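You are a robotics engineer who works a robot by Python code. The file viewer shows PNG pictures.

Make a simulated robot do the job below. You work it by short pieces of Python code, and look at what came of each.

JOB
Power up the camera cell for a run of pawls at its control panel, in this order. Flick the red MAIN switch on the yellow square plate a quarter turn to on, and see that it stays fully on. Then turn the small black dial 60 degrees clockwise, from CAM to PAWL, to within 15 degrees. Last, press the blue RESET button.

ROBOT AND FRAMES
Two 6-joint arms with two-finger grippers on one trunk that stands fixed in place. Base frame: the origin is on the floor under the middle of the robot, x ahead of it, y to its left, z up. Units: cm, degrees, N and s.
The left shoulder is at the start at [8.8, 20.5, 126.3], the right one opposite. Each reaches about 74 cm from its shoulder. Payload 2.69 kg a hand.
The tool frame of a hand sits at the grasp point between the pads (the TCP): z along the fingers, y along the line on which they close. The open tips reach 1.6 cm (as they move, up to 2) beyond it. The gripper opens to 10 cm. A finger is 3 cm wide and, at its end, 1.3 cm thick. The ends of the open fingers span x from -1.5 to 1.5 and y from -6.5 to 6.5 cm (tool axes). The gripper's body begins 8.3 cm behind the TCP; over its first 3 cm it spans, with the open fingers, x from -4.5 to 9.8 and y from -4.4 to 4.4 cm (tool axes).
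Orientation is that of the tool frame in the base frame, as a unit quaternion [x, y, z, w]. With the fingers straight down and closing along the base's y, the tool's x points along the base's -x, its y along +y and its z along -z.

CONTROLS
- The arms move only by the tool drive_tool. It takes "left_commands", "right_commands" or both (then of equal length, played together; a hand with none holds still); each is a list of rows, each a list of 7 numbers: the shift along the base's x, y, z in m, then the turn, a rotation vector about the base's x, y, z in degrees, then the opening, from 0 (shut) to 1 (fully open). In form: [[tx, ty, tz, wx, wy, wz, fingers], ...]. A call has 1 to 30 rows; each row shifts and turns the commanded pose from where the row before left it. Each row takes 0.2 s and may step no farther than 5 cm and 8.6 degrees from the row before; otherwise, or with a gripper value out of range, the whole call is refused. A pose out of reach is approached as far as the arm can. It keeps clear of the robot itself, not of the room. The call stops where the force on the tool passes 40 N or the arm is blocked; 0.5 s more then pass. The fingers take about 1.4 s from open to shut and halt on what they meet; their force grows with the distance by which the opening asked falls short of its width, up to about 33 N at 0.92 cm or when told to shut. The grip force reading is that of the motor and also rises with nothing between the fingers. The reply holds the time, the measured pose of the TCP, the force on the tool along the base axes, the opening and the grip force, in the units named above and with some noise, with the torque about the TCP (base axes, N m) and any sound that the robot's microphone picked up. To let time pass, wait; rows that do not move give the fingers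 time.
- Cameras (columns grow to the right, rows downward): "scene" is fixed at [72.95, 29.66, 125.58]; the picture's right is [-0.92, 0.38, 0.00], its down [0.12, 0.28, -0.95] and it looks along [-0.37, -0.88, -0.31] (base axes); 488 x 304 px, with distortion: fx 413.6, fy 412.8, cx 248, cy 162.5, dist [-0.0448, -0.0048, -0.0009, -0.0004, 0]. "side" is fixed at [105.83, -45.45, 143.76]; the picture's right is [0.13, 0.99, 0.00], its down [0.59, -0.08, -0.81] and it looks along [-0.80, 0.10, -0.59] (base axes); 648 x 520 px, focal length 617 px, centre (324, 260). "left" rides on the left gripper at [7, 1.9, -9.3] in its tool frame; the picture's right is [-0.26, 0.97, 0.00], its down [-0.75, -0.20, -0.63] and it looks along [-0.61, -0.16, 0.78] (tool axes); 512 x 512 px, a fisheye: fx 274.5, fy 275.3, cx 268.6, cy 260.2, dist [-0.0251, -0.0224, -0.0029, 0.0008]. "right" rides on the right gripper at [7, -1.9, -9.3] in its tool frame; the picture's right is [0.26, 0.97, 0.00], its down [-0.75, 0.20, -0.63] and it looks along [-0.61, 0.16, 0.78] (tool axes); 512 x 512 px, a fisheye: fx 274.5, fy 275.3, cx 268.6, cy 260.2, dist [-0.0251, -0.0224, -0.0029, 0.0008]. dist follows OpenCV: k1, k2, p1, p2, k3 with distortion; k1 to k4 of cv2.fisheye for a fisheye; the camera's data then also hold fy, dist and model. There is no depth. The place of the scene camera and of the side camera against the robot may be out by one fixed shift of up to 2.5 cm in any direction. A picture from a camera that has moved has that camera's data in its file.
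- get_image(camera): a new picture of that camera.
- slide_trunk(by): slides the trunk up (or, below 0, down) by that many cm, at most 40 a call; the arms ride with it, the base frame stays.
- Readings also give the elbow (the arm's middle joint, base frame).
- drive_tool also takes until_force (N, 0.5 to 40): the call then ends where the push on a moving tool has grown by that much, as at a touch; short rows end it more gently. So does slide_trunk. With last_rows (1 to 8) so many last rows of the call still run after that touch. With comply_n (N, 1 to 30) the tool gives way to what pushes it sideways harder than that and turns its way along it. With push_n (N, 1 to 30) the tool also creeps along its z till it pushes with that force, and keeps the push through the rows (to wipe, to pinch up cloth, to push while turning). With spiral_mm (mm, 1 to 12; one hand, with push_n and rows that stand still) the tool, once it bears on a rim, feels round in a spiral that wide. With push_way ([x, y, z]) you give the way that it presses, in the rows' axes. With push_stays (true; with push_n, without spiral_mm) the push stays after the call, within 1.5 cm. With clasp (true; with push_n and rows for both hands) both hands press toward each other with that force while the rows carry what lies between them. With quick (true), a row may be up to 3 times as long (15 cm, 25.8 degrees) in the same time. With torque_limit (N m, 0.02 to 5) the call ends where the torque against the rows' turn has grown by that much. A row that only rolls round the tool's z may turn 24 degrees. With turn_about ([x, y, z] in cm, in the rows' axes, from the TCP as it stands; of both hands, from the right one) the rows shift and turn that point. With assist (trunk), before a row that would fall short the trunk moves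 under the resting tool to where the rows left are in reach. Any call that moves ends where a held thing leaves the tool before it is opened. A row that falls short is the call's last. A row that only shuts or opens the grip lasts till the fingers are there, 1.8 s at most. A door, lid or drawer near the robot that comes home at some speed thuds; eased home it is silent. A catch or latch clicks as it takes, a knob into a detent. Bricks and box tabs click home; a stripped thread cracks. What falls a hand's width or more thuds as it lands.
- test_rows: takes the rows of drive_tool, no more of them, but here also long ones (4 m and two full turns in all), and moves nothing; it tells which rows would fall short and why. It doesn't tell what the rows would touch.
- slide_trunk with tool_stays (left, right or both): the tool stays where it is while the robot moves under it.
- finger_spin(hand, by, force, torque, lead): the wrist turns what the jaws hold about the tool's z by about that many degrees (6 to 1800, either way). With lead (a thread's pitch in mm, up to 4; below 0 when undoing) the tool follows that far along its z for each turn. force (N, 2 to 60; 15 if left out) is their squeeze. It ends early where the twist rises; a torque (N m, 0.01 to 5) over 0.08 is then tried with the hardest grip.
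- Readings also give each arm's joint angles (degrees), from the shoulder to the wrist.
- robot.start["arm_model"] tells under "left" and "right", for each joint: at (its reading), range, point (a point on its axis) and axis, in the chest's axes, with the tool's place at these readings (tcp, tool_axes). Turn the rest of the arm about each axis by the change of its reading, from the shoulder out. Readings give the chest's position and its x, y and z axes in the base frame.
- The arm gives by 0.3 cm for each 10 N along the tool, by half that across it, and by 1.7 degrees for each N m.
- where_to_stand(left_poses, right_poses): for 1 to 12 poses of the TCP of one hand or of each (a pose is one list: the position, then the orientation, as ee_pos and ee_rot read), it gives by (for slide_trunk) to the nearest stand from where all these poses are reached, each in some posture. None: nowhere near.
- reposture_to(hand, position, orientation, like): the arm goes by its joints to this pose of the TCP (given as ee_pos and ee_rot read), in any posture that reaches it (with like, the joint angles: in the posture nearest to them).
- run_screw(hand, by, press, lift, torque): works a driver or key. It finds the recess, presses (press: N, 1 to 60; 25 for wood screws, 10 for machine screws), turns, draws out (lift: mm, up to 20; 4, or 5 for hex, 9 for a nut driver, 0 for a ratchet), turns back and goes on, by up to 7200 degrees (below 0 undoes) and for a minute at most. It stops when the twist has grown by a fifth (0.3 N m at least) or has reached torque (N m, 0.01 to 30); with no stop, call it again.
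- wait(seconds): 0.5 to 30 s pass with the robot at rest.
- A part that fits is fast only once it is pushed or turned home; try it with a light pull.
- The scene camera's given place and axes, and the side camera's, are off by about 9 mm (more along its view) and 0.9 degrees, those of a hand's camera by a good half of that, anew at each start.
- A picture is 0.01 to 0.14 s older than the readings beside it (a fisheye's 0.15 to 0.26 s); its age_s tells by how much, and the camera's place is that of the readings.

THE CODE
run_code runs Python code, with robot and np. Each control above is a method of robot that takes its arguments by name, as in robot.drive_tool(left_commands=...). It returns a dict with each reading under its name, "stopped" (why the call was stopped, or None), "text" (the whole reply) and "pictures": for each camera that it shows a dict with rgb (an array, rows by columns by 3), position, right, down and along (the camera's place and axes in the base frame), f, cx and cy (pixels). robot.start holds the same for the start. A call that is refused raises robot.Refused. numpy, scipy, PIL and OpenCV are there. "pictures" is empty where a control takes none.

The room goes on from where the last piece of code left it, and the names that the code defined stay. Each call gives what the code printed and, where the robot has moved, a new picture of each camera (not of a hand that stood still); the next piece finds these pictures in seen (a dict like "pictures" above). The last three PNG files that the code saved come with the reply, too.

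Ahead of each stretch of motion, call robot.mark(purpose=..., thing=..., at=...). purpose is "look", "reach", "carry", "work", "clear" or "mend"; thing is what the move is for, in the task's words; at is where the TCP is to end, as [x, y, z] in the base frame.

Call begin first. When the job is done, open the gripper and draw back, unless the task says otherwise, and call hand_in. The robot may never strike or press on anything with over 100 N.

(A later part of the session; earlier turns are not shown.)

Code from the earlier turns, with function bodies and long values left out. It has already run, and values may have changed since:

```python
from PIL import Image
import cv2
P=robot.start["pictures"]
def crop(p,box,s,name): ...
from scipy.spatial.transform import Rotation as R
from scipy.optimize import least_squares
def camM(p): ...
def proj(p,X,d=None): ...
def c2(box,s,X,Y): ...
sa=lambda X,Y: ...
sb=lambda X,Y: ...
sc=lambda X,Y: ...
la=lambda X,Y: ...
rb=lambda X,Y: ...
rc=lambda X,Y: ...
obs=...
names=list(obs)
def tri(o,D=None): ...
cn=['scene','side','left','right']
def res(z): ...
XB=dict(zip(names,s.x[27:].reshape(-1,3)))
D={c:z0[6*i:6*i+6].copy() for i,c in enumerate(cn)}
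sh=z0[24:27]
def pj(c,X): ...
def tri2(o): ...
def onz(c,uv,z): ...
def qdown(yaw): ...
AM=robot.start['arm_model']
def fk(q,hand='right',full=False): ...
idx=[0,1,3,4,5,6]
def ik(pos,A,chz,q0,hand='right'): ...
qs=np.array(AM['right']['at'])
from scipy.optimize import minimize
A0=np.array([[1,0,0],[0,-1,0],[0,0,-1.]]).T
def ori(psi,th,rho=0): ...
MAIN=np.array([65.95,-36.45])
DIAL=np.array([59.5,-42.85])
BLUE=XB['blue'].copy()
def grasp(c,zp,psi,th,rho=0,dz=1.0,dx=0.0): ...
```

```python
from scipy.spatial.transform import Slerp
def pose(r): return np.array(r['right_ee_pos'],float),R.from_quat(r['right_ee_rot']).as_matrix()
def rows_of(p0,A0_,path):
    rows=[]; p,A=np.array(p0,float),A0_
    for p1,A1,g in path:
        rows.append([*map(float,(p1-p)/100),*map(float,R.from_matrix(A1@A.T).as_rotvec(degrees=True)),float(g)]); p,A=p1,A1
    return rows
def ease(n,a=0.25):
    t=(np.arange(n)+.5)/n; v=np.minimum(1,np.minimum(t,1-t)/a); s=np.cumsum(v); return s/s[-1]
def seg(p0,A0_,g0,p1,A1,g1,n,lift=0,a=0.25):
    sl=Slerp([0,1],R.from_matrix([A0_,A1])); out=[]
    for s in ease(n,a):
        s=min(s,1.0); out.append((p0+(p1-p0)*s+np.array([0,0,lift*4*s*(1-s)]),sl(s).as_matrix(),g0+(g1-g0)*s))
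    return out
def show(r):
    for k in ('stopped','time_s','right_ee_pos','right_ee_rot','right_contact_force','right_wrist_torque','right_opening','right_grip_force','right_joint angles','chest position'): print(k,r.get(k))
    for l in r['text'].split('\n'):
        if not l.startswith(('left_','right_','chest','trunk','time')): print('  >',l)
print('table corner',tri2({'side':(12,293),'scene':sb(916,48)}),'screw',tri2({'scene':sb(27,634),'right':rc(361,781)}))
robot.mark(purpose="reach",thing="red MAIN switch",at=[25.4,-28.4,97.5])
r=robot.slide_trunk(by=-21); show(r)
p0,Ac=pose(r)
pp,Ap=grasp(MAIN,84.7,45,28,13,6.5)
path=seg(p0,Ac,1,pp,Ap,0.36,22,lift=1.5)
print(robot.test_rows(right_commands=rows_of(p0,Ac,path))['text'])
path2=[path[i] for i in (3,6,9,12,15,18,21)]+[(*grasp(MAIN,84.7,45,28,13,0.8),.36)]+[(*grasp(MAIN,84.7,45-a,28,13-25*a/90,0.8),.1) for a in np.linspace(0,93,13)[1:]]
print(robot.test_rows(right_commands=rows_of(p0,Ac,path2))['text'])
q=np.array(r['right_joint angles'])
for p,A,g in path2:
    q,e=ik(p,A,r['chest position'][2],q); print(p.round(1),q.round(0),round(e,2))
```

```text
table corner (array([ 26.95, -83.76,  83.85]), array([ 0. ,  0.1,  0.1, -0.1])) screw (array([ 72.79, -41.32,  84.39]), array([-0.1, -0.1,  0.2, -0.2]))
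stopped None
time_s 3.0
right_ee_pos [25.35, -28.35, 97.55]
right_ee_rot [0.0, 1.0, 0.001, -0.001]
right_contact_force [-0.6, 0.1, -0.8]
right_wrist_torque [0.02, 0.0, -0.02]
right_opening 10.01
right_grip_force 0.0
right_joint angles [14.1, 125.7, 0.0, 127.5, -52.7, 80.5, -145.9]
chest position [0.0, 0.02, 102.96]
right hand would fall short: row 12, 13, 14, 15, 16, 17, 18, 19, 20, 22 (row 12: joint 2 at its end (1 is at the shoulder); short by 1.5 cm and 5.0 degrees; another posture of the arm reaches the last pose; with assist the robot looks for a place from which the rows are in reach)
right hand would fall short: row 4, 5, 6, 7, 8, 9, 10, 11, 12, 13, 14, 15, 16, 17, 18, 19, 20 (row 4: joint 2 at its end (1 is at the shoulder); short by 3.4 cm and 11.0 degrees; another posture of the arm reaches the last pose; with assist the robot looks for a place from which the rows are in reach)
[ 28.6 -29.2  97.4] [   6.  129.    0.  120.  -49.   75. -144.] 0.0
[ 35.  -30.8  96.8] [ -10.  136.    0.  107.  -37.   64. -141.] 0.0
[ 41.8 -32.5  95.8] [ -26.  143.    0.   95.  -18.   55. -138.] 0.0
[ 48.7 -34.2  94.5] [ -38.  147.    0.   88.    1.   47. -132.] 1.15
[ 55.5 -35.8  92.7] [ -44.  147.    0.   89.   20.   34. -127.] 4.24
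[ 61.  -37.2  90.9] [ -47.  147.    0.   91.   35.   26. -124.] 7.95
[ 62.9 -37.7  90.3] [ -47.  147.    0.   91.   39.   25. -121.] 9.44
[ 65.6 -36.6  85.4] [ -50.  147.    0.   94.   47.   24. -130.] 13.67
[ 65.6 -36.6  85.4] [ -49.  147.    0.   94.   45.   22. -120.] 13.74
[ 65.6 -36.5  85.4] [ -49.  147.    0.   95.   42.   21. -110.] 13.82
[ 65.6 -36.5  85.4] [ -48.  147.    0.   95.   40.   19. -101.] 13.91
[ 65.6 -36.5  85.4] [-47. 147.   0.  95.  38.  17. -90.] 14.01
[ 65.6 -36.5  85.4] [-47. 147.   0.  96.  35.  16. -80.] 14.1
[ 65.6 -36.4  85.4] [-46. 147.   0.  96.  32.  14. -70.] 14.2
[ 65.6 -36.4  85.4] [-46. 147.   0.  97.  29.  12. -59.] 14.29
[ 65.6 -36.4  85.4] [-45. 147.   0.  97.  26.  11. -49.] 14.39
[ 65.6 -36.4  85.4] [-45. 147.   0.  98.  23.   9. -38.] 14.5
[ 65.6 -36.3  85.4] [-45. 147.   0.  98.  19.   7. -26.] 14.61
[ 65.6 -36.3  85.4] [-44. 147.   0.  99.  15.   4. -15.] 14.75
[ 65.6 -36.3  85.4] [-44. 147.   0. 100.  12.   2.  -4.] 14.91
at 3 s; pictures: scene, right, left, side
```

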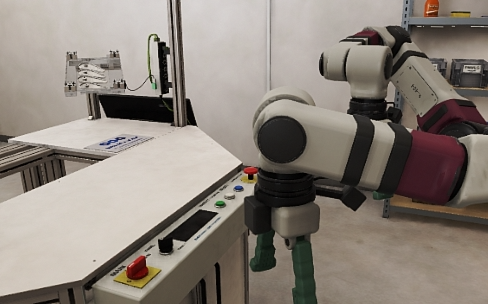

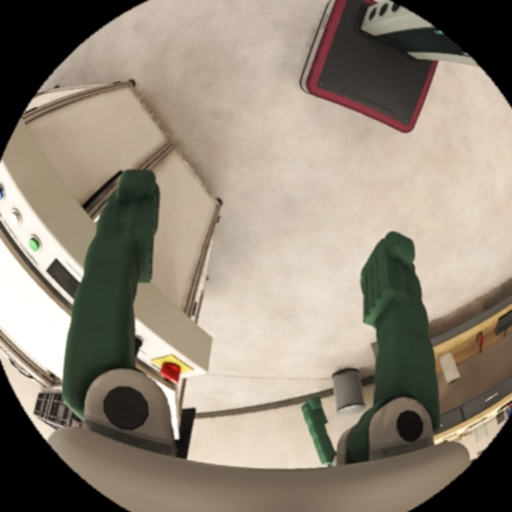

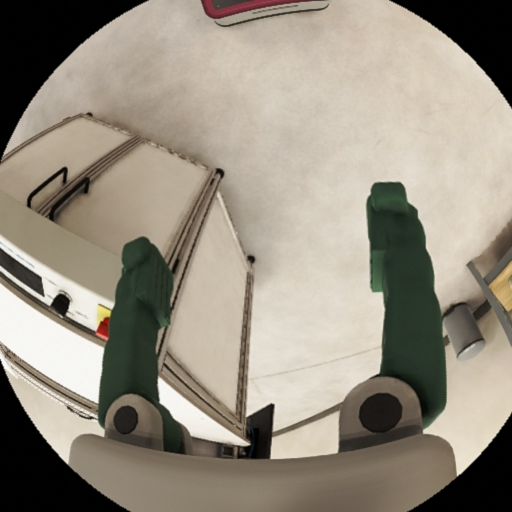

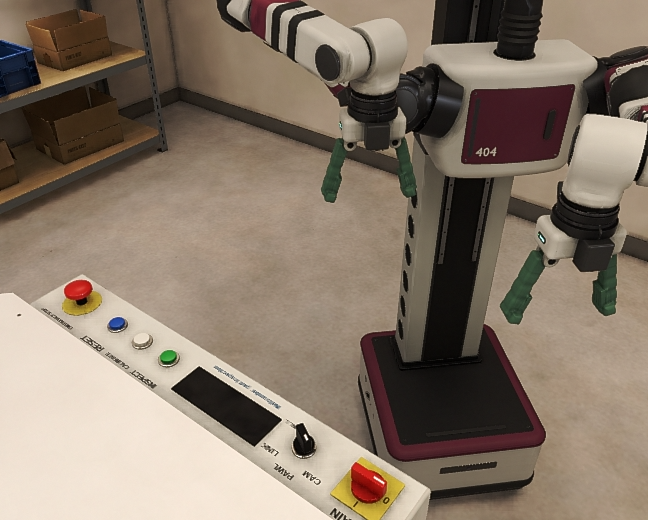

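```python
rs=r; S1=dict(seen)
qc=np.array(rs['right_joint angles']); chz=rs['chest position'][2]
def tips(p,A,w=10):
    return np.array([p+A@np.array([x,y,1.8]) for x in(-1.5,1.5) for y in(-w/2-1.4,w/2+1.4)])
for dz,up in ((12,0),(14,0),(12,2)):
    pp,Ap=grasp(MAIN,84.7+up,45,28,13,dz)
    qe,e=ik(pp,Ap,chz,[60,51,0,39,-120,87,-66]); print('end',pp.round(1),qe.round(0),e)
    for s_ in np.linspace(0,1,11):
        q=qc+(qe-qc)*s_; p,A,pts=fk(q,full=True); p=p+[0,0,chz]
        T=tips(p,A); 
        dpan=((T[:,0]-66.6)*-1+(T[:,1]+29.6))/np.sqrt(2)
        print(f'  {s_:.1f}',p.round(1),A[:,2].round(2),'tip z',T[:,2].min().round(1),'front of panel',dpan.min().round(1),'elbow',(pts[3]+[0,0,chz]).round(0))
```

```text
end [ 60.3 -38.7  95. ] [  61.   55.    0.   50. -124.   96.  -59.] 2.891106350319324e-14
  0.0 [ 25.4 -28.4  97.5] [ 0.  0. -1.] tip z 95.7 front of panel 24.4 elbow [  8. -44. 120.]
  0.1 [ 30.4 -30.5  99.2] [ 0.18  0.03 -0.98] tip z 96.8 front of panel 20.0 elbow [  8. -46. 117.]
  0.2 [ 34.9 -32.9 101.1] [ 0.34  0.06 -0.94] tip z 97.8 front of panel 15.9 elbow [  9. -48. 115.]
  0.3 [ 39.  -35.5 102.8] [ 0.46  0.07 -0.89] tip z 98.5 front of panel 12.3 elbow [ 11. -49. 112.]
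  0.4 [ 42.6 -38.1 103.9] [ 0.55  0.08 -0.83] tip z 98.9 front of panel 8.7 elbow [ 13. -49. 109.]
  0.5 [ 46.  -40.5 104.2] [ 0.6   0.09 -0.79] tip z 98.7 front of panel 3.3 elbow [ 15. -49. 107.]
  0.6 [ 49.2 -42.2 103.6] [ 0.63  0.1  -0.77] tip z 98.1 front of panel -1.4 elbow [ 18. -48. 105.]
  0.7 [ 52.3 -43.1 102.2] [ 0.63  0.11 -0.77] tip z 96.7 front of panel -5.2 elbow [ 21. -47. 103.]
  0.8 [ 55.2 -42.8 100.2] [ 0.6   0.13 -0.79] tip z 94.9 front of panel -7.8 elbow [ 24. -45. 102.]
  0.9 [ 57.9 -41.4  97.7] [ 0.55  0.16 -0.82] tip z 93.1 front of panel -9.0 elbow [ 27. -43. 101.]
  1.0 [ 60.2 -38.6  95. ] [ 0.47  0.19 -0.86] tip z 91.3 front of panel -8.6 elbow [ 30. -40. 101.]
end [ 59.3 -39.1  96.7] [  62.   56.    0.   51. -123.   99.  -58.] 2.890315040191491e-14
  0.0 [ 25.4 -28.4  97.5] [ 0.  0. -1.] tip z 95.7 front of panel 24.4 elbow [  8. -44. 120.]
  0.1 [ 30.3 -30.5  99.3] [ 0.18  0.03 -0.98] tip z 96.8 front of panel 20.1 elbow [  8. -46. 117.]
  0.2 [ 34.6 -32.9 101.2] [ 0.33  0.05 -0.94] tip z 97.9 front of panel 16.1 elbow [  9. -48. 115.]
  0.3 [ 38.6 -35.4 102.9] [ 0.45  0.07 -0.89] tip z 98.7 front of panel 12.6 elbow [ 11. -49. 112.]
  0.4 [ 42.1 -38.  104. ] [ 0.54  0.07 -0.84] tip z 99.1 front of panel 9.2 elbow [ 13. -49. 109.]
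  0.5 [ 45.3 -40.3 104.5] [ 0.59  0.08 -0.8 ] tip z 99.1 front of panel 3.9 elbow [ 15. -49. 107.]
  0.6 [ 48.4 -42.  104.2] [ 0.62  0.09 -0.78] tip z 98.8 front of panel -0.8 elbow [ 18. -48. 105.]
  0.7 [ 51.4 -42.9 103. ] [ 0.62  0.11 -0.78] tip z 97.5 front of panel -4.5 elbow [ 21. -47. 104.]
  0.8 [ 54.3 -42.8 101.3] [ 0.59  0.13 -0.79] tip z 96.1 front of panel -7.1 elbow [ 24. -45. 102.]
  0.9 [ 57.  -41.5  99.1] [ 0.55  0.16 -0.82] tip z 94.6 front of panel -8.4 elbow [ 27. -43. 102.]
  1.0 [ 59.2 -39.   96.7] [ 0.47  0.19 -0.86] tip z 93.1 front of panel -8.2 elbow [ 30. -41. 102.]
end [ 60.3 -38.7  97. ] [  64.   55.    0.   48. -125.   98.  -59.] 2.2867135046805263e-14
  0.0 [ 25.4 -28.4  97.5] [ 0.  0. -1.] tip z 95.7 front of panel 24.4 elbow [  8. -44. 120.]
  0.1 [ 30.5 -30.6  99.4] [ 0.19  0.03 -0.98] tip z 96.9 front of panel 19.9 elbow [  8. -46. 117.]
  0.2 [ 35.  -33.1 101.5] [ 0.35  0.05 -0.94] tip z 98.2 front of panel 15.7 elbow [  9. -48. 115.]
  0.3 [ 39.1 -35.7 103.3] [ 0.47  0.06 -0.88] tip z 99.1 front of panel 12.1 elbow [ 11. -49. 112.]
  0.4 [ 42.7 -38.4 104.6] [ 0.56  0.07 -0.83] tip z 99.6 front of panel 8.4 elbow [ 13. -49. 109.]
  0.5 [ 46.  -40.8 105.1] [ 0.61  0.08 -0.79] tip z 99.6 front of panel 3.0 elbow [ 16. -49. 107.]
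  0.6 [ 49.2 -42.6 104.7] [ 0.64  0.09 -0.77] tip z 99.2 front of panel -1.7 elbow [ 18. -48. 105.]
  0.7 [ 52.3 -43.4 103.5] [ 0.63  0.1  -0.77] tip z 97.9 front of panel -5.4 elbow [ 21. -47. 104.]
  0.8 [ 55.2 -43.1 101.7] [ 0.61  0.13 -0.79] tip z 96.4 front of panel -8.0 elbow [ 25. -45. 103.]
  0.9 [ 57.9 -41.5  99.5] [ 0.55  0.16 -0.82] tip z 94.9 front of panel -9.1 elbow [ 28. -43. 102.]
  1.0 [ 60.2 -38.6  97. ] [ 0.47  0.19 -0.86] tip z 93.3 front of panel -8.6 elbow [ 30. -40. 102.]
at 3 s; pictures: none, as the robot has not moved
```

```python
pp,Ap=grasp(MAIN,84.7,45,28,13,12)
qe,e=ik(pp,Ap,chz,[60,51,0,39,-120,87,-66])
robot.mark(purpose="reach",thing="red MAIN switch",at=[float(x) for x in pp])
r=robot.reposture_to(hand='right',position=[float(x) for x in pp],orientation=[float(x) for x in R.from_matrix(Ap).as_quat()],like=[float(x) for x in qe]); show(r)
p0,Ac=pose(r)
path2=[(*grasp(MAIN,84.7,45,28,13,d),.36) for d in (9,6,3,.8)]+[(*grasp(MAIN,84.7,45-a,28,13-25*a/90,0.8),.1) for a in np.linspace(0,93,13)[1:]]
print(robot.test_rows(right_commands=rows_of(p0,Ac,path2))['text'])
q=np.array(r['right_joint angles'])
for p,A,g in path2:
    q,e=ik(p,A,r['chest position'][2],q); print(p.round(1),q.round(0),round(e,2))
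```

```text
stopped None
time_s 5.7
right_ee_pos [60.31, -38.76, 94.99]
right_ee_rot [0.881, 0.393, 0.263, 0.007]
right_contact_force [0.9, 0.1, -0.3]
right_wrist_torque [0.03, 0.0, 0.01]
right_opening 10.01
right_grip_force 0.1
right_joint angles [61.5, 54.6, 0.0, 49.0, -124.2, 96.2, -59.4]
chest position [0.03, 0.03, 102.87]
every row is in reach
[ 61.7 -38.2  92.4] [  60.   52.    0.   47. -126.   92.  -61.] 0.0
[ 63.1 -37.6  89.9] [  60.   49.    0.   42. -128.   88.  -63.] 0.0
[ 64.5 -37.   87.3] [  61.   46.    0.   36. -130.   83.  -66.] 0.0
[ 65.6 -36.6  85.4] [  62.   44.    0.   30. -131.   79.  -69.] 0.0
[ 65.6 -36.6  85.4] [  62.   44.    0.   34. -134.   80.  -58.] 0.0
[ 65.6 -36.5  85.4] [  61.   43.    0.   36. -136.   80.  -48.] 0.0
[ 65.6 -36.5  85.4] [  61.   43.    0.   39. -139.   81.  -39.] 0.0
[ 65.6 -36.5  85.4] [  61.   42.    0.   40. -141.   82.  -29.] 0.0
[ 65.6 -36.5  85.4] [  60.   42.    0.   42. -143.   82.  -20.] 0.0
[ 65.6 -36.4  85.4] [  60.   41.    0.   44. -145.   83.  -10.] 0.0
[ 65.6 -36.4  85.4] [  60.   41.    0.   45. -147.   83.   -1.] 0.0
[ 65.6 -36.4  85.4] [  60.   40.    0.   47. -150.   84.    8.] 0.0
[ 65.6 -36.4  85.4] [  59.   40.    0.   49. -152.   85.   17.] 0.0
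[ 65.6 -36.3  85.4] [  59.   39.    0.   50. -154.   86.   26.] 0.0
[ 65.6 -36.3  85.4] [  59.   38.    0.   52. -157.   86.   35.] 0.0
[ 65.6 -36.3  85.4] [  59.   38.    0.   53. -160.   87.   44.] 0.0
at 6 s; pictures: scene, right, side
```

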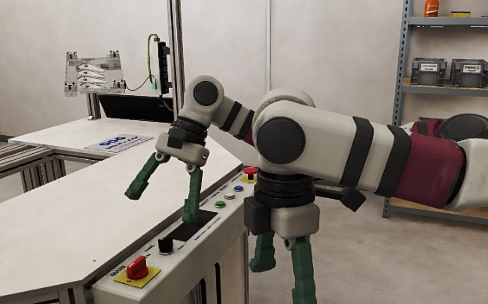

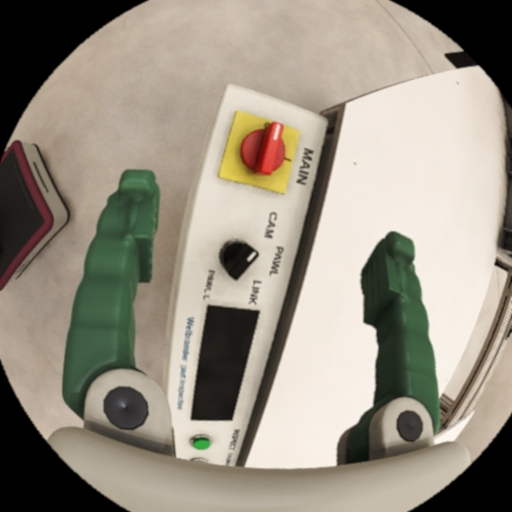

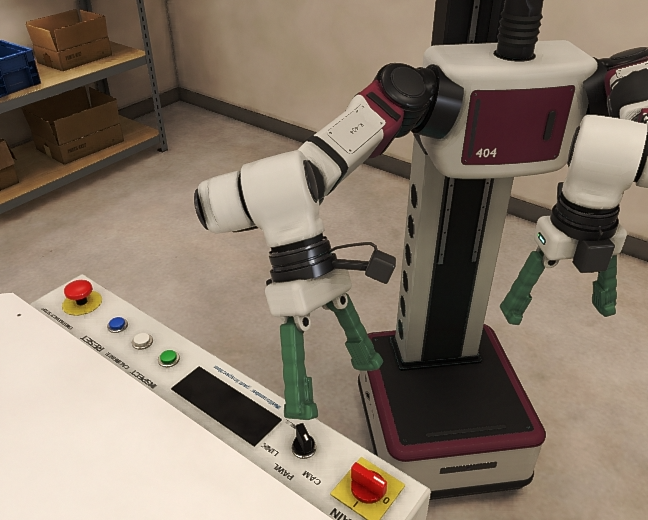

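```python
r2=r; S2=dict(seen)
crop(S2['right'],(205,75,335,205),8,'a.png')
crop(S2['right'],(185,200,305,330),8,'b.png')
crop(S2['right'],(160,380,270,480),8,'c.png')
print({a:b for a,b in S2['right'].items() if a!='rgb'})
def toimg(uv,box,s): return ((np.array(uv)+.5-np.array(box))*s).round(0)
for n in ('y_fr','y_fl','y_br','y_bl','p_fl'): print(n,toimg(proj(S2['right'],XB[n],D['right'])[0],(205,75),8))
for n in ('d_fl','d_bl'): print(n,toimg(proj(S2['right'],XB[n],D['right'])[0],(185,200),8))
for n in ('d_fr','d_br','green'): print(n,toimg(proj(S2['right'],XB[n],D['right'])[0],(160,380),8))
```

```text
{'position': array([ 58.46, -34.41, 105.82]), 'right': array([ 0.8078, -0.4868,  0.3323]), 'down': array([-0.5721, -0.7834,  0.2428]), 'along': array([ 0.1422, -0.3862, -0.9114]), 'f': 274.5, 'cx': 268.6, 'cy': 260.2, 'fy': 275.3, 'dist': array([-0.0251, -0.0224, -0.0029,  0.0008]), 'model': 'fisheye', 'age_s': 0.209}
y_fr [119. 928.]
y_fl [255. 405.]
y_br [ 637. 1045.]
y_bl [747. 558.]
p_fl [179. 193.]
d_fl [209. 898.]
d_bl [607. 935.]
d_fr [274. 327.]
d_br [597. 326.]
green [360. 519.]
at 6 s; pictures: a.png, b.png, c.png
```

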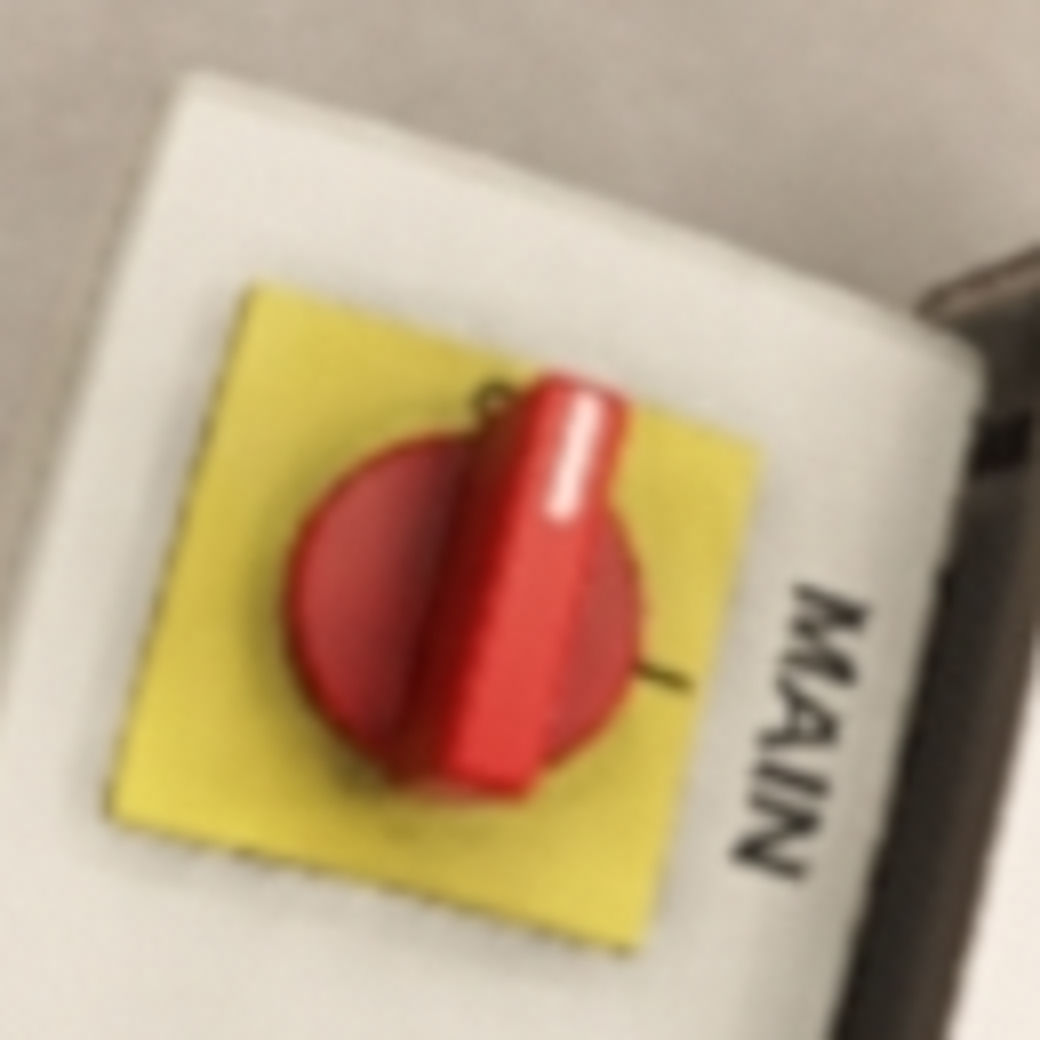

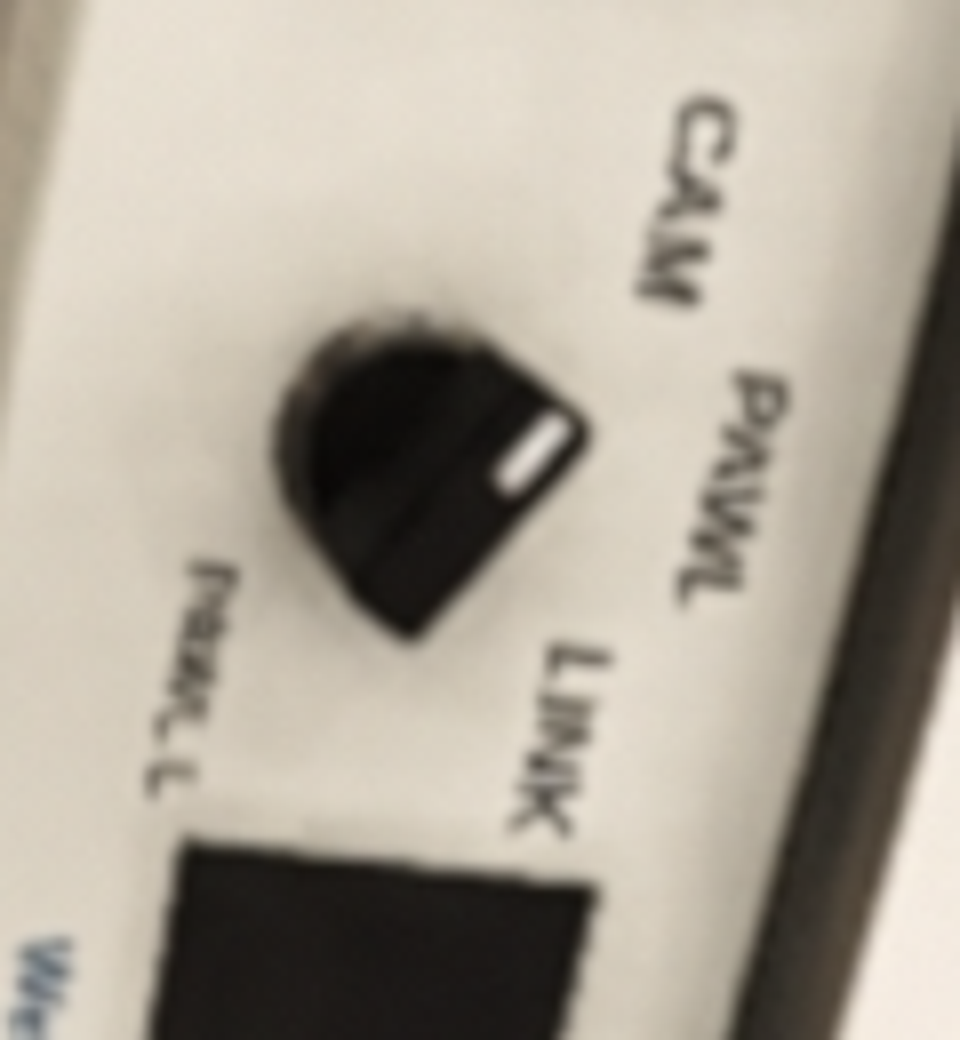

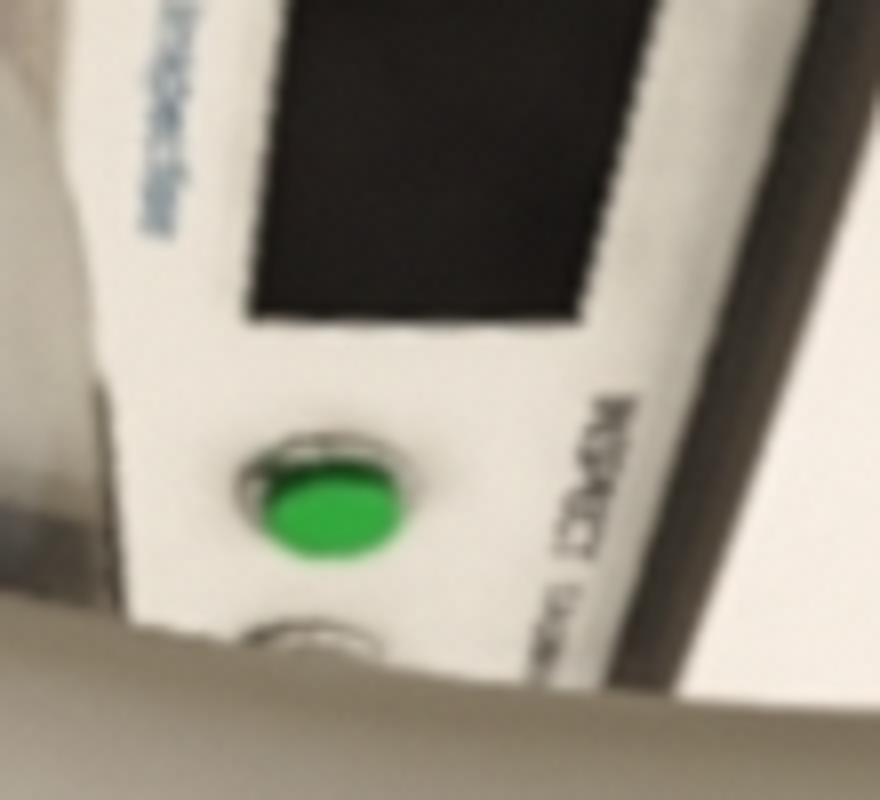

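```python
def crop2(p,box,s,marks=(),gam=1.0):
    a=(255*(p['rgb']/255.)**gam).astype(np.uint8)
    im=Image.fromarray(a).crop(box); im=np.array(im.resize((im.width*s,im.height*s),Image.BICUBIC))
    for uv in marks:
        x,y=toimg(uv,box[:2],s).astype(int); cv2.drawMarker(im,(int(x),int(y)),(255,0,255),cv2.MARKER_CROSS,9,1)
    return im
def hcat(ims,name):
    h=max(i.shape[0] for i in ims); Image.fromarray(np.hstack([np.pad(i,((0,h-i.shape[0]),(0,0),(0,0))) for i in ims])).save(name)
p2,A2=pose(r2)
TP=np.array([[x,y,1.6] for y in(-6.4,-5,5,6.4) for x in(-1.5,1.5)])
W=p2+TP@A2.T
m=proj(S2['right'],W)
hcat([crop2(S2['right'],(100,155,180,295),7,m,.7),crop2(S2['right'],(350,215,430,355),7,m,.7)],'a.png')
m=proj(S2['side'],W-sh,D['side'])
hcat([crop2(S2['side'],(270,310,400,430),8,m,.8)],'b.png')
hcat([crop2(S1['right'],(130,325,225,395),7),crop2(S1['right'],(0,175,85,300),7)],'c.png')
```

```text
at 6 s; pictures: a.png, b.png, c.png
```

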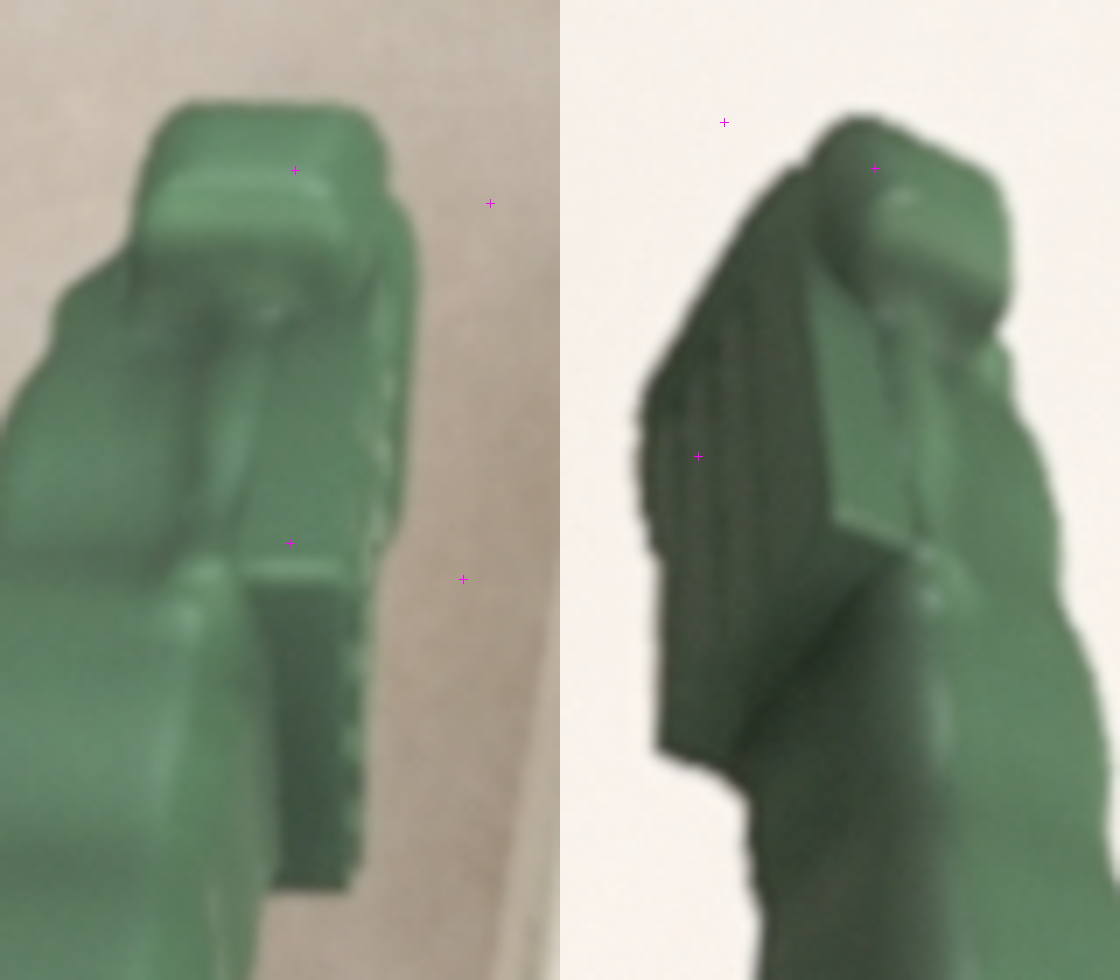

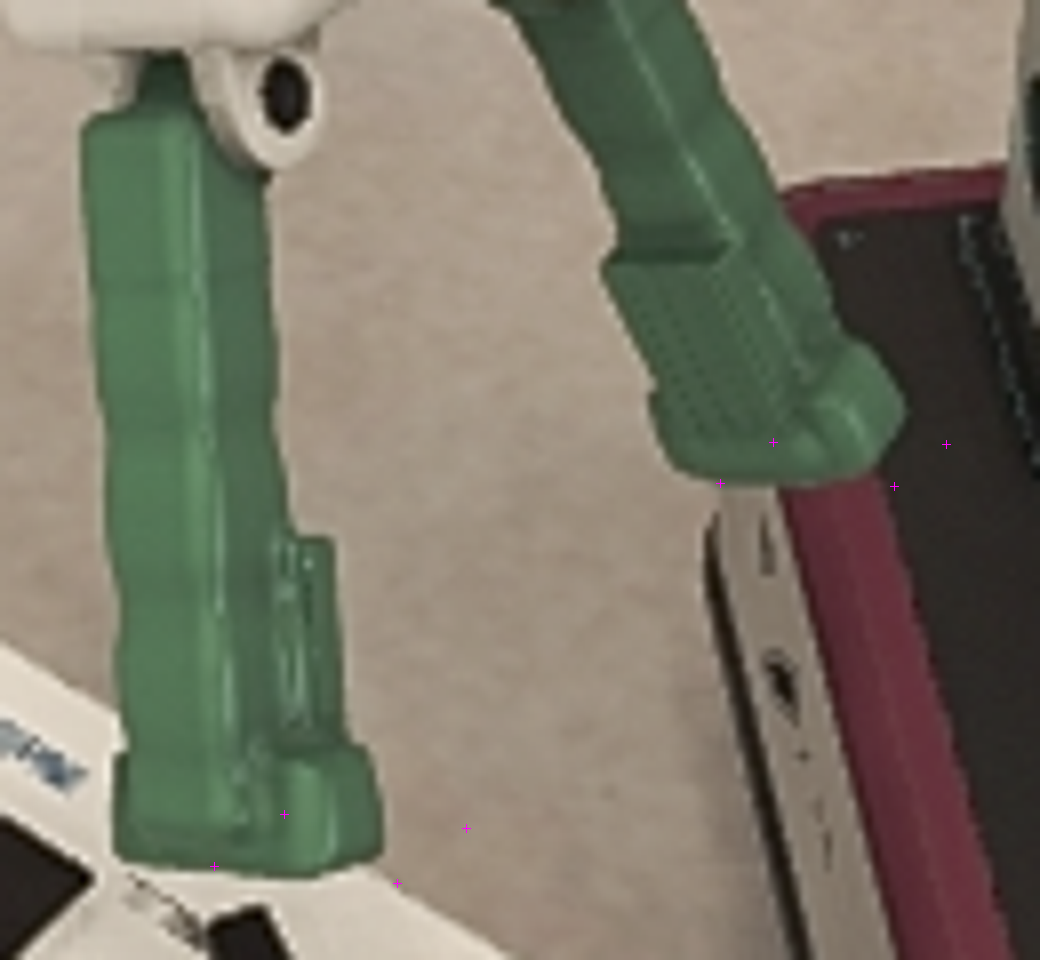

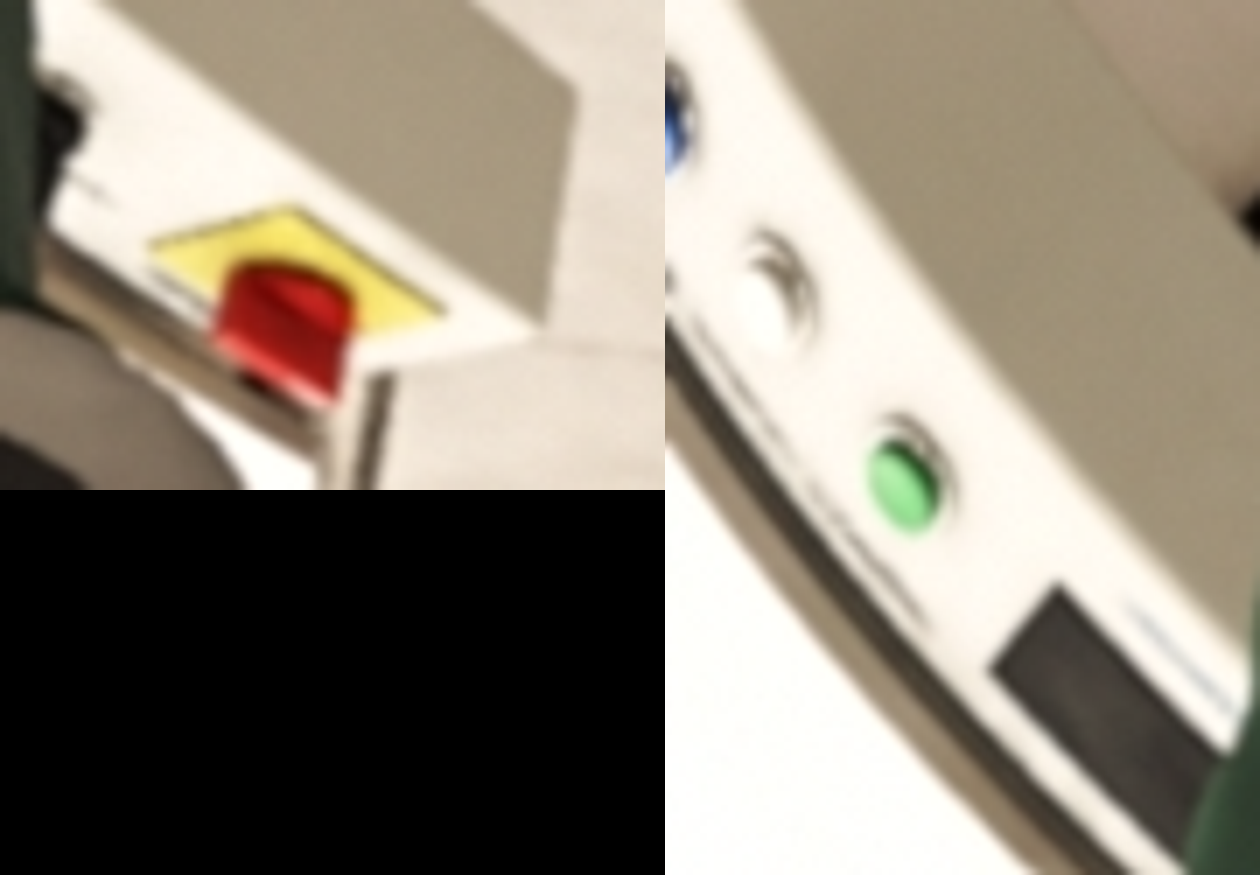

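```python
hcat([crop2(S2['side'],(285,285,365,375),8,(),.8),crop2(S2['scene'],(120,140,215,230),8,(),.7)],'a.png')
hcat([crop2(S2['right'],(90,370,165,445),8,(),.7),crop2(S2['right'],(372,390,447,465),8,(),.7)],'b.png')
hcat([crop2(S1['side'],(315,125,425,210),6,(),.7),crop2(S1['side'],(495,235,625,330),6,(),.7)],'c.png')
```

```text
at 6 s; pictures: a.png, b.png, c.png
```

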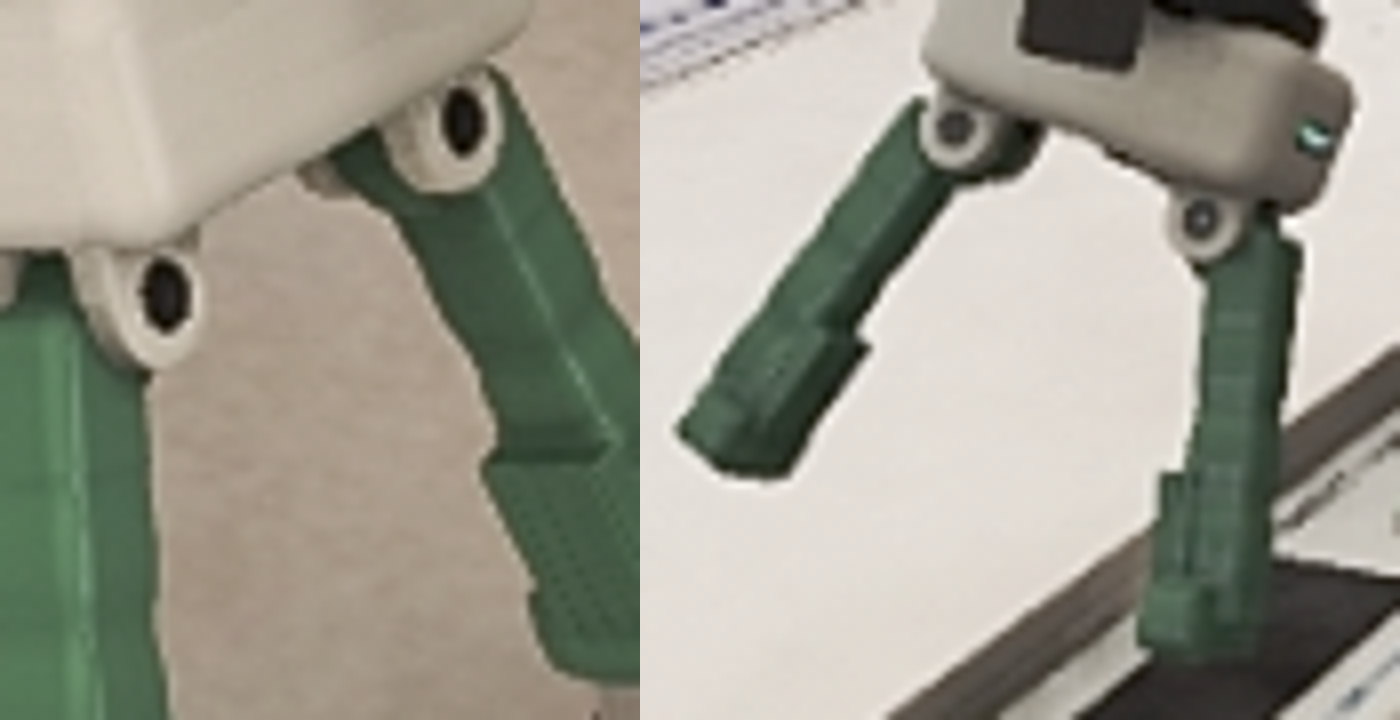

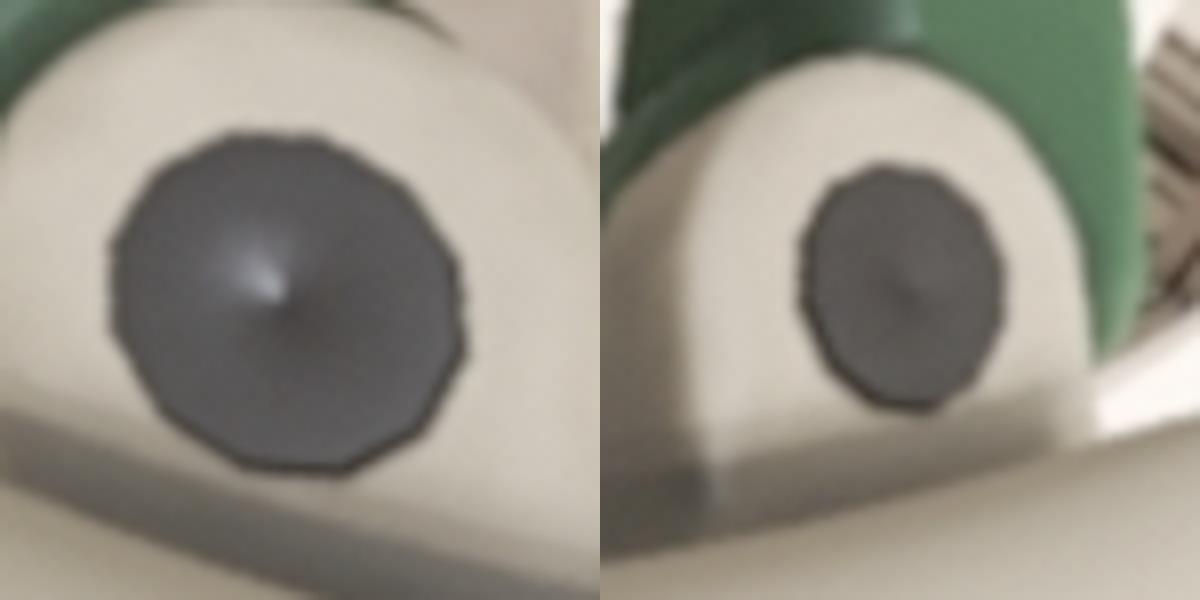

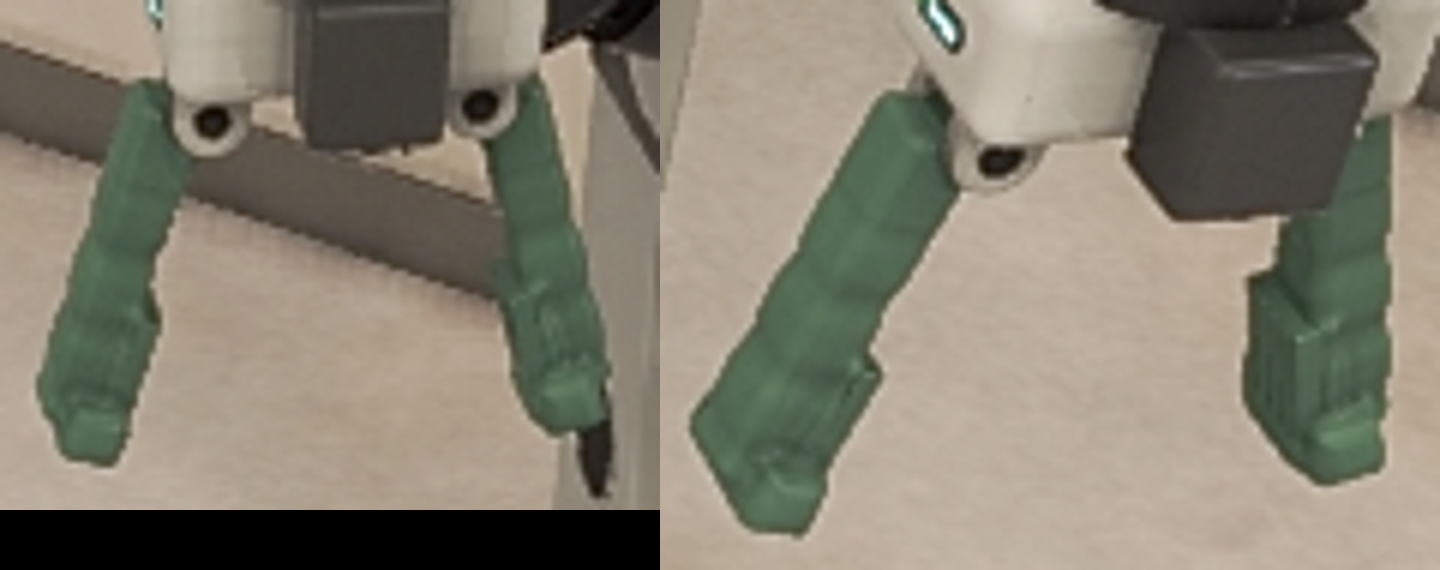

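```python
views={'scene':('scene',P['scene']),'side':('side',P['side']),'left':('left',P['left']),'right':('right',P['right']),'r1':('right',S1['right']),'r2':('right',S2['right'])}
a2=lambda X,Y:c2((205,75),8,X,Y); b2=lambda X,Y:c2((185,200),8,X,Y); cc2=lambda X,Y:c2((160,380),8,X,Y)
a1=lambda X,Y:c2((130,325),7,X,Y); b1=lambda X,Y:c2((0,175),7,X-665,Y)
import copy
O=copy.deepcopy(obs); del O['p_fl'], O['p_fr']
O['y_fr'].update(r2=a2(108,820),r1=a1(290,204)); O['y_fl'].update(r2=a2(253,279),r1=a1(447,313)); O['y_br'].update(r2=a2(640,952),r1=a1(145,246)); O['y_bl'].update(r2=a2(765,447))
O['d_fl'].update(r2=b2(183,840)); O['d_bl'].update(r2=b2(599,885)); O['d_fr'].update(r2=cc2(246,322),r1=b1(1058,581)); O['d_br'].update(r2=cc2(582,323),r1=b1(988,668))
O['green'].update(r2=cc2(334,517),r1=b1(899,491))
O['mmark']={'side':sa(775,538),'scene':sb(249,657),'r2':a2(574,456)}
O['dmark']={'side':sa(336,283),'scene':sb(427,502),'r2':b2(533,455)}
O['screw']={'scene':sb(27,634),'right':rc(361,781),'r2':(355,163)}
def lpose(r): return np.array(r['left_ee_pos'],float),R.from_quat(r['left_ee_rot']).as_matrix()
# tool features: (kind,sx,sy,view,pose,uv,sigma)
T=[('s',1,1,'side',pose(r2),c2((285,285),8,168,295),.6),('s',1,-1,'side',pose(r2),c2((285,285),8,465,121),.6),
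('s',1,1,'scene',pose(r2),c2((120,140),8,316,124),.5),('s',1,-1,'scene',pose(r2),c2((120,140),8,560,218),.5),
('s',1,-1,'r2',pose(r2),c2((90,370),8,286,303),.8),('s',1,1,'r2',pose(r2),c2((372,390),8,305,290),.8),
('s',-1,-1,'side',pose(rs),c2((315,125),6,211,121),.7),('s',-1,1,'side',pose(rs),c2((315,125),6,480,105),.7),
('s',-1,-1,'side',lpose(rs),c2((495,235),6,340,160),.9),
('s',1,-1,'left',lpose(robot.start),(125.5,419),1.5),('s',1,1,'left',lpose(robot.start),(380.5,412),1.5),
('p',1,-1,'r2',pose(r2),c2((100,155),7,362,578),1.5),('p',-1,-1,'r2',pose(r2),c2((100,155),7,347,890),1.),
('p',1,1,'r2',pose(r2),c2((350,215),7,275,520),1.),('p',-1,1,'r2',pose(r2),c2((350,215),7,97,748),1.),
('p',-1,-1,'side',pose(r2),c2((270,310),8,603,262),.8),('p',1,1,'side',pose(r2),c2((270,310),8,333,538),.8),
('p',1,1,'side',lpose(rs),c2((495,235),6,590,280),1.),('p',-1,1,'side',lpose(rs),c2((495,235),6,637,342),1.),
('p',-1,1,'scene',pose(r2),c2((120,140),8,232,345),.8)]
def BA(verbose=True):
    global D,sh,XB,DV,names
    names=list(O); vn=[v for v in views if views[v][0] in('left','right')]
    nv=len(vn)
    def unpack(z):
        D={c:z[6*i:6*i+6] for i,c in enumerate(cn)}; sh=z[24:27]; F={'s':z[27:30],'p':z[30:33]}
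        DV={v:z[33+6*i:39+6*i] for i,v in enumerate(vn)}; X=z[33+6*nv:].reshape(-1,3); return D,sh,F,DV,X
    def pv(v,X,D,sh,DV,own=False):
        c,p=views[v]
        if c in('scene','side'): return proj(p,X-sh,D[c])[0]
        return proj(p,X,D[c]+(0 if own else DV[v]))[0]
    def res(z,rep=False):
        D,sh,F,DV,X=unpack(z); out=[]
        for j,n in enumerate(names):
            for v,uv in O[n].items():
                e=pv(v,X[j],D,sh,DV)-uv; out+=list(e/.5)
                if rep and abs(e).max()>.8: print(n,v,e.round(1))
        for k,sx,sy,v,(p,A),uv,sg in T:
            e=pv(v,p+A@(F[k]*[sx,sy,1]),D,sh,DV,True)-uv; out+=list(e/sg)
            if rep: print(k,sx,sy,v,e.round(1))
        for c in cn:
            k=1 if c in('scene','side') else 0.55
            out+=list(D[c][:3]/(k*np.array([.45,.45,.7])))+list(D[c][3:]/(k*.55))
        for v in vn: out+=list(DV[v][:3]/.04)+list(DV[v][3:]/.08)
        out+=list(sh/1.2)
        return np.array(out)
    X0=[XB.get(n,np.array([62,-40,85.])) for n in names]
    s=least_squares(res,np.r_[np.zeros(27),1.3,2.5,-7.3,1,4.3,-1.5,np.zeros(6*nv),np.ravel(X0)])
    D,sh,F,DV,X=unpack(s.x); XB=dict(zip(names,X))
    if verbose: res(s.x,True)
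    C=np.linalg.inv(s.jac.T@s.jac); sd=np.sqrt(np.diag(C))[33+6*nv:].reshape(-1,3)
    print('cost',s.cost,{c:D[c].round(2) for c in cn},sh.round(2),F)
    for n,d in zip(names,sd): print(n,XB[n].round(2),d.round(2))
BA()
def pj(v,X):
    c,p=views[v]
    return proj(p,np.array(X,float)-sh,D[c]) if c in('scene','side') else proj(p,np.array(X,float),D[c]+DV.get(v,0))
print('plate centre',np.mean([XB[n] for n in('y_fr','y_fl','y_br','y_bl')],0))
```

```text
s 1 1 side [-0.1  0.1]
s 1 -1 side [-0.2  0. ]
s 1 1 scene [-0.1  0.1]
s 1 -1 scene [0.3 0.1]
s 1 -1 r2 [-0.1  0.4]
s 1 1 r2 [ 0.  -0.4]
s -1 -1 side [0.  0.1]
s -1 1 side [-0.   0.1]
s -1 -1 side [1.1 0.1]
s 1 -1 left [0.1 0.4]
s 1 1 left [ 0.3 -0.5]
p 1 -1 r2 [-2.4  0.2]
p -1 -1 r2 [ 0.5 -0.3]
p 1 1 r2 [-0.4 -0.3]
p -1 1 r2 [0. 0.]
p -1 -1 side [-0.2  0.6]
p 1 1 side [ 0.3 -0.4]
p 1 1 side [ 0.1 -0.3]
p -1 1 side [ 0.3 -0.4]
p -1 1 scene [ 0.2 -0.2]
cost 27.828709609261555 {'scene': array([ 0.24,  0.44, -0.1 ,  0.57,  0.46, -0.28]), 'side': array([-0.32, -0.27, -0.45,  0.23, -0.52, -0.07]), 'left': array([ 0.57, -0.  , -0.07,  0.11,  0.12,  0.59]), 'right': array([-0.13,  0.22,  0.65,  0.18, -0.37,  0.42])} [-1.47 -0.45 -0.52] {'s': array([ 1.15621312,  3.21444816, -7.62015853]), 'p': array([ 0.99717381,  4.2986791 , -2.2817619 ])}
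blue [ 35.28 -66.38  83.84] [0.12 0.11 0.18]
white [ 39.18 -62.56  83.86] [0.11 0.1  0.18]
green [ 43.02 -58.66  83.84] [0.09 0.08 0.16]
y_fr [ 61.84 -35.81  83.2 ] [0.07 0.05 0.15]
y_fl [ 66.06 -31.6   83.15] [0.07 0.05 0.15]
y_br [ 66.07 -39.99  83.21] [0.08 0.06 0.16]
y_bl [ 70.27 -35.78  83.22] [0.09 0.07 0.18]
d_fr [ 44.88 -54.6   83.22] [0.09 0.07 0.16]
d_br [ 48.41 -58.08  83.22] [0.09 0.08 0.16]
d_fl [ 55.19 -44.39  83.11] [0.08 0.06 0.16]
d_bl [ 58.69 -47.9   83.11] [0.08 0.07 0.16]
estop [ 29.33 -72.27  85.96] [0.13 0.13 0.19]
mmark [ 66.91 -34.89  86.06] [0.07 0.06 0.15]
dmark [ 60.42 -41.96  86.07] [0.08 0.06 0.16]
screw [ 72.9  -40.54  85.  ] [0.11 0.08 0.18]
plate centre [ 66.06035826 -35.79358224  83.19421108]
at 6 s; pictures: none, as the robot has not moved
```

```python
MAIN=np.array([66.06,-35.79])
print('dial top corners',[onz('r2',b2(*q),86.07) for q in[(597,435),(412,645),(553,392),(362,600)]])
print('dial top side',[onz('side',sa(*q),86.07) for q in [(277,208),(317,198),(358,296),(322,308)]])
print('dial ring',onz('side',sa(324,343),83.25),onz('scene',sb(456,578),83.25))
print('main top corners',[onz('r2',a2(*q),86.07) for q in[(540,370),(632,395),(445,775),(532,797)]])
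DIAL=np.array([59.69,-42.16])
def circ(c,r_,z): t=np.linspace(0,2*np.pi,60); return np.c_[c[0]+r_*np.cos(t),c[1]+r_*np.sin(t),np.full(60,z)]
def rect(c,psi,L,w,z):
    Rm=R.from_euler('z',psi,degrees=True).as_matrix(); q=np.array([[L,w,0],[L,-w,0],[-L,-w,0],[-L,w,0],[L,w,0]])/2
    return q@Rm.T+np.r_[c,z]
def over(v,box,s,curves,gam=.7,p=None):
    im=crop2(views[v][1] if p is None else p,box,s,(),gam).copy()
    for cu in curves:
        cv2.polylines(im,[toimg(pj(v,cu),box[:2],s).astype(np.int32)],False,(0,255,255),1)
    return im
cur=[circ(MAIN,2,84.0),rect(MAIN,45,4,.95,86.07),rect(MAIN,45,4,1.1,84.0),circ(DIAL,1.2,84.1),circ(DIAL,1.45,83.2),rect(DIAL,15,2.4,.75,86.07)]
hcat([over('r2',(225,110,305,190),8,cur),over('r2',(205,225,275,295),8,cur,.5)],'a.png')
hcat([over('side',(330,450,405,520),9,cur),over('side',(280,410,330,470),10,cur,.5)],'b.png')
hcat([over('scene',(110,245,165,295),12,cur),over('scene',(145,225,190,265),12,cur,.5)],'c.png')
```

```text
dial top corners [array([ 61.02, -42.15,  86.07]), array([ 58.47, -42.82,  86.07]), array([ 60.88, -41.54,  86.07]), array([ 58.33, -42.16,  86.07])]
dial top side [array([ 58.54, -42.9 ,  86.07]), array([ 58.41, -42.11,  86.07]), array([ 60.78, -41.59,  86.07]), array([ 60.96, -42.3 ,  86.07])]
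dial ring [ 59.65 -42.15  83.25] [ 59.78 -41.88  83.25]
main top corners [array([ 67.03, -34.  ,  86.07]), array([ 67.74, -34.61,  86.07]), array([ 64.24, -36.92,  86.07]), array([ 64.86, -37.51,  86.07])]
at 6 s; pictures: a.png, b.png, c.png
```

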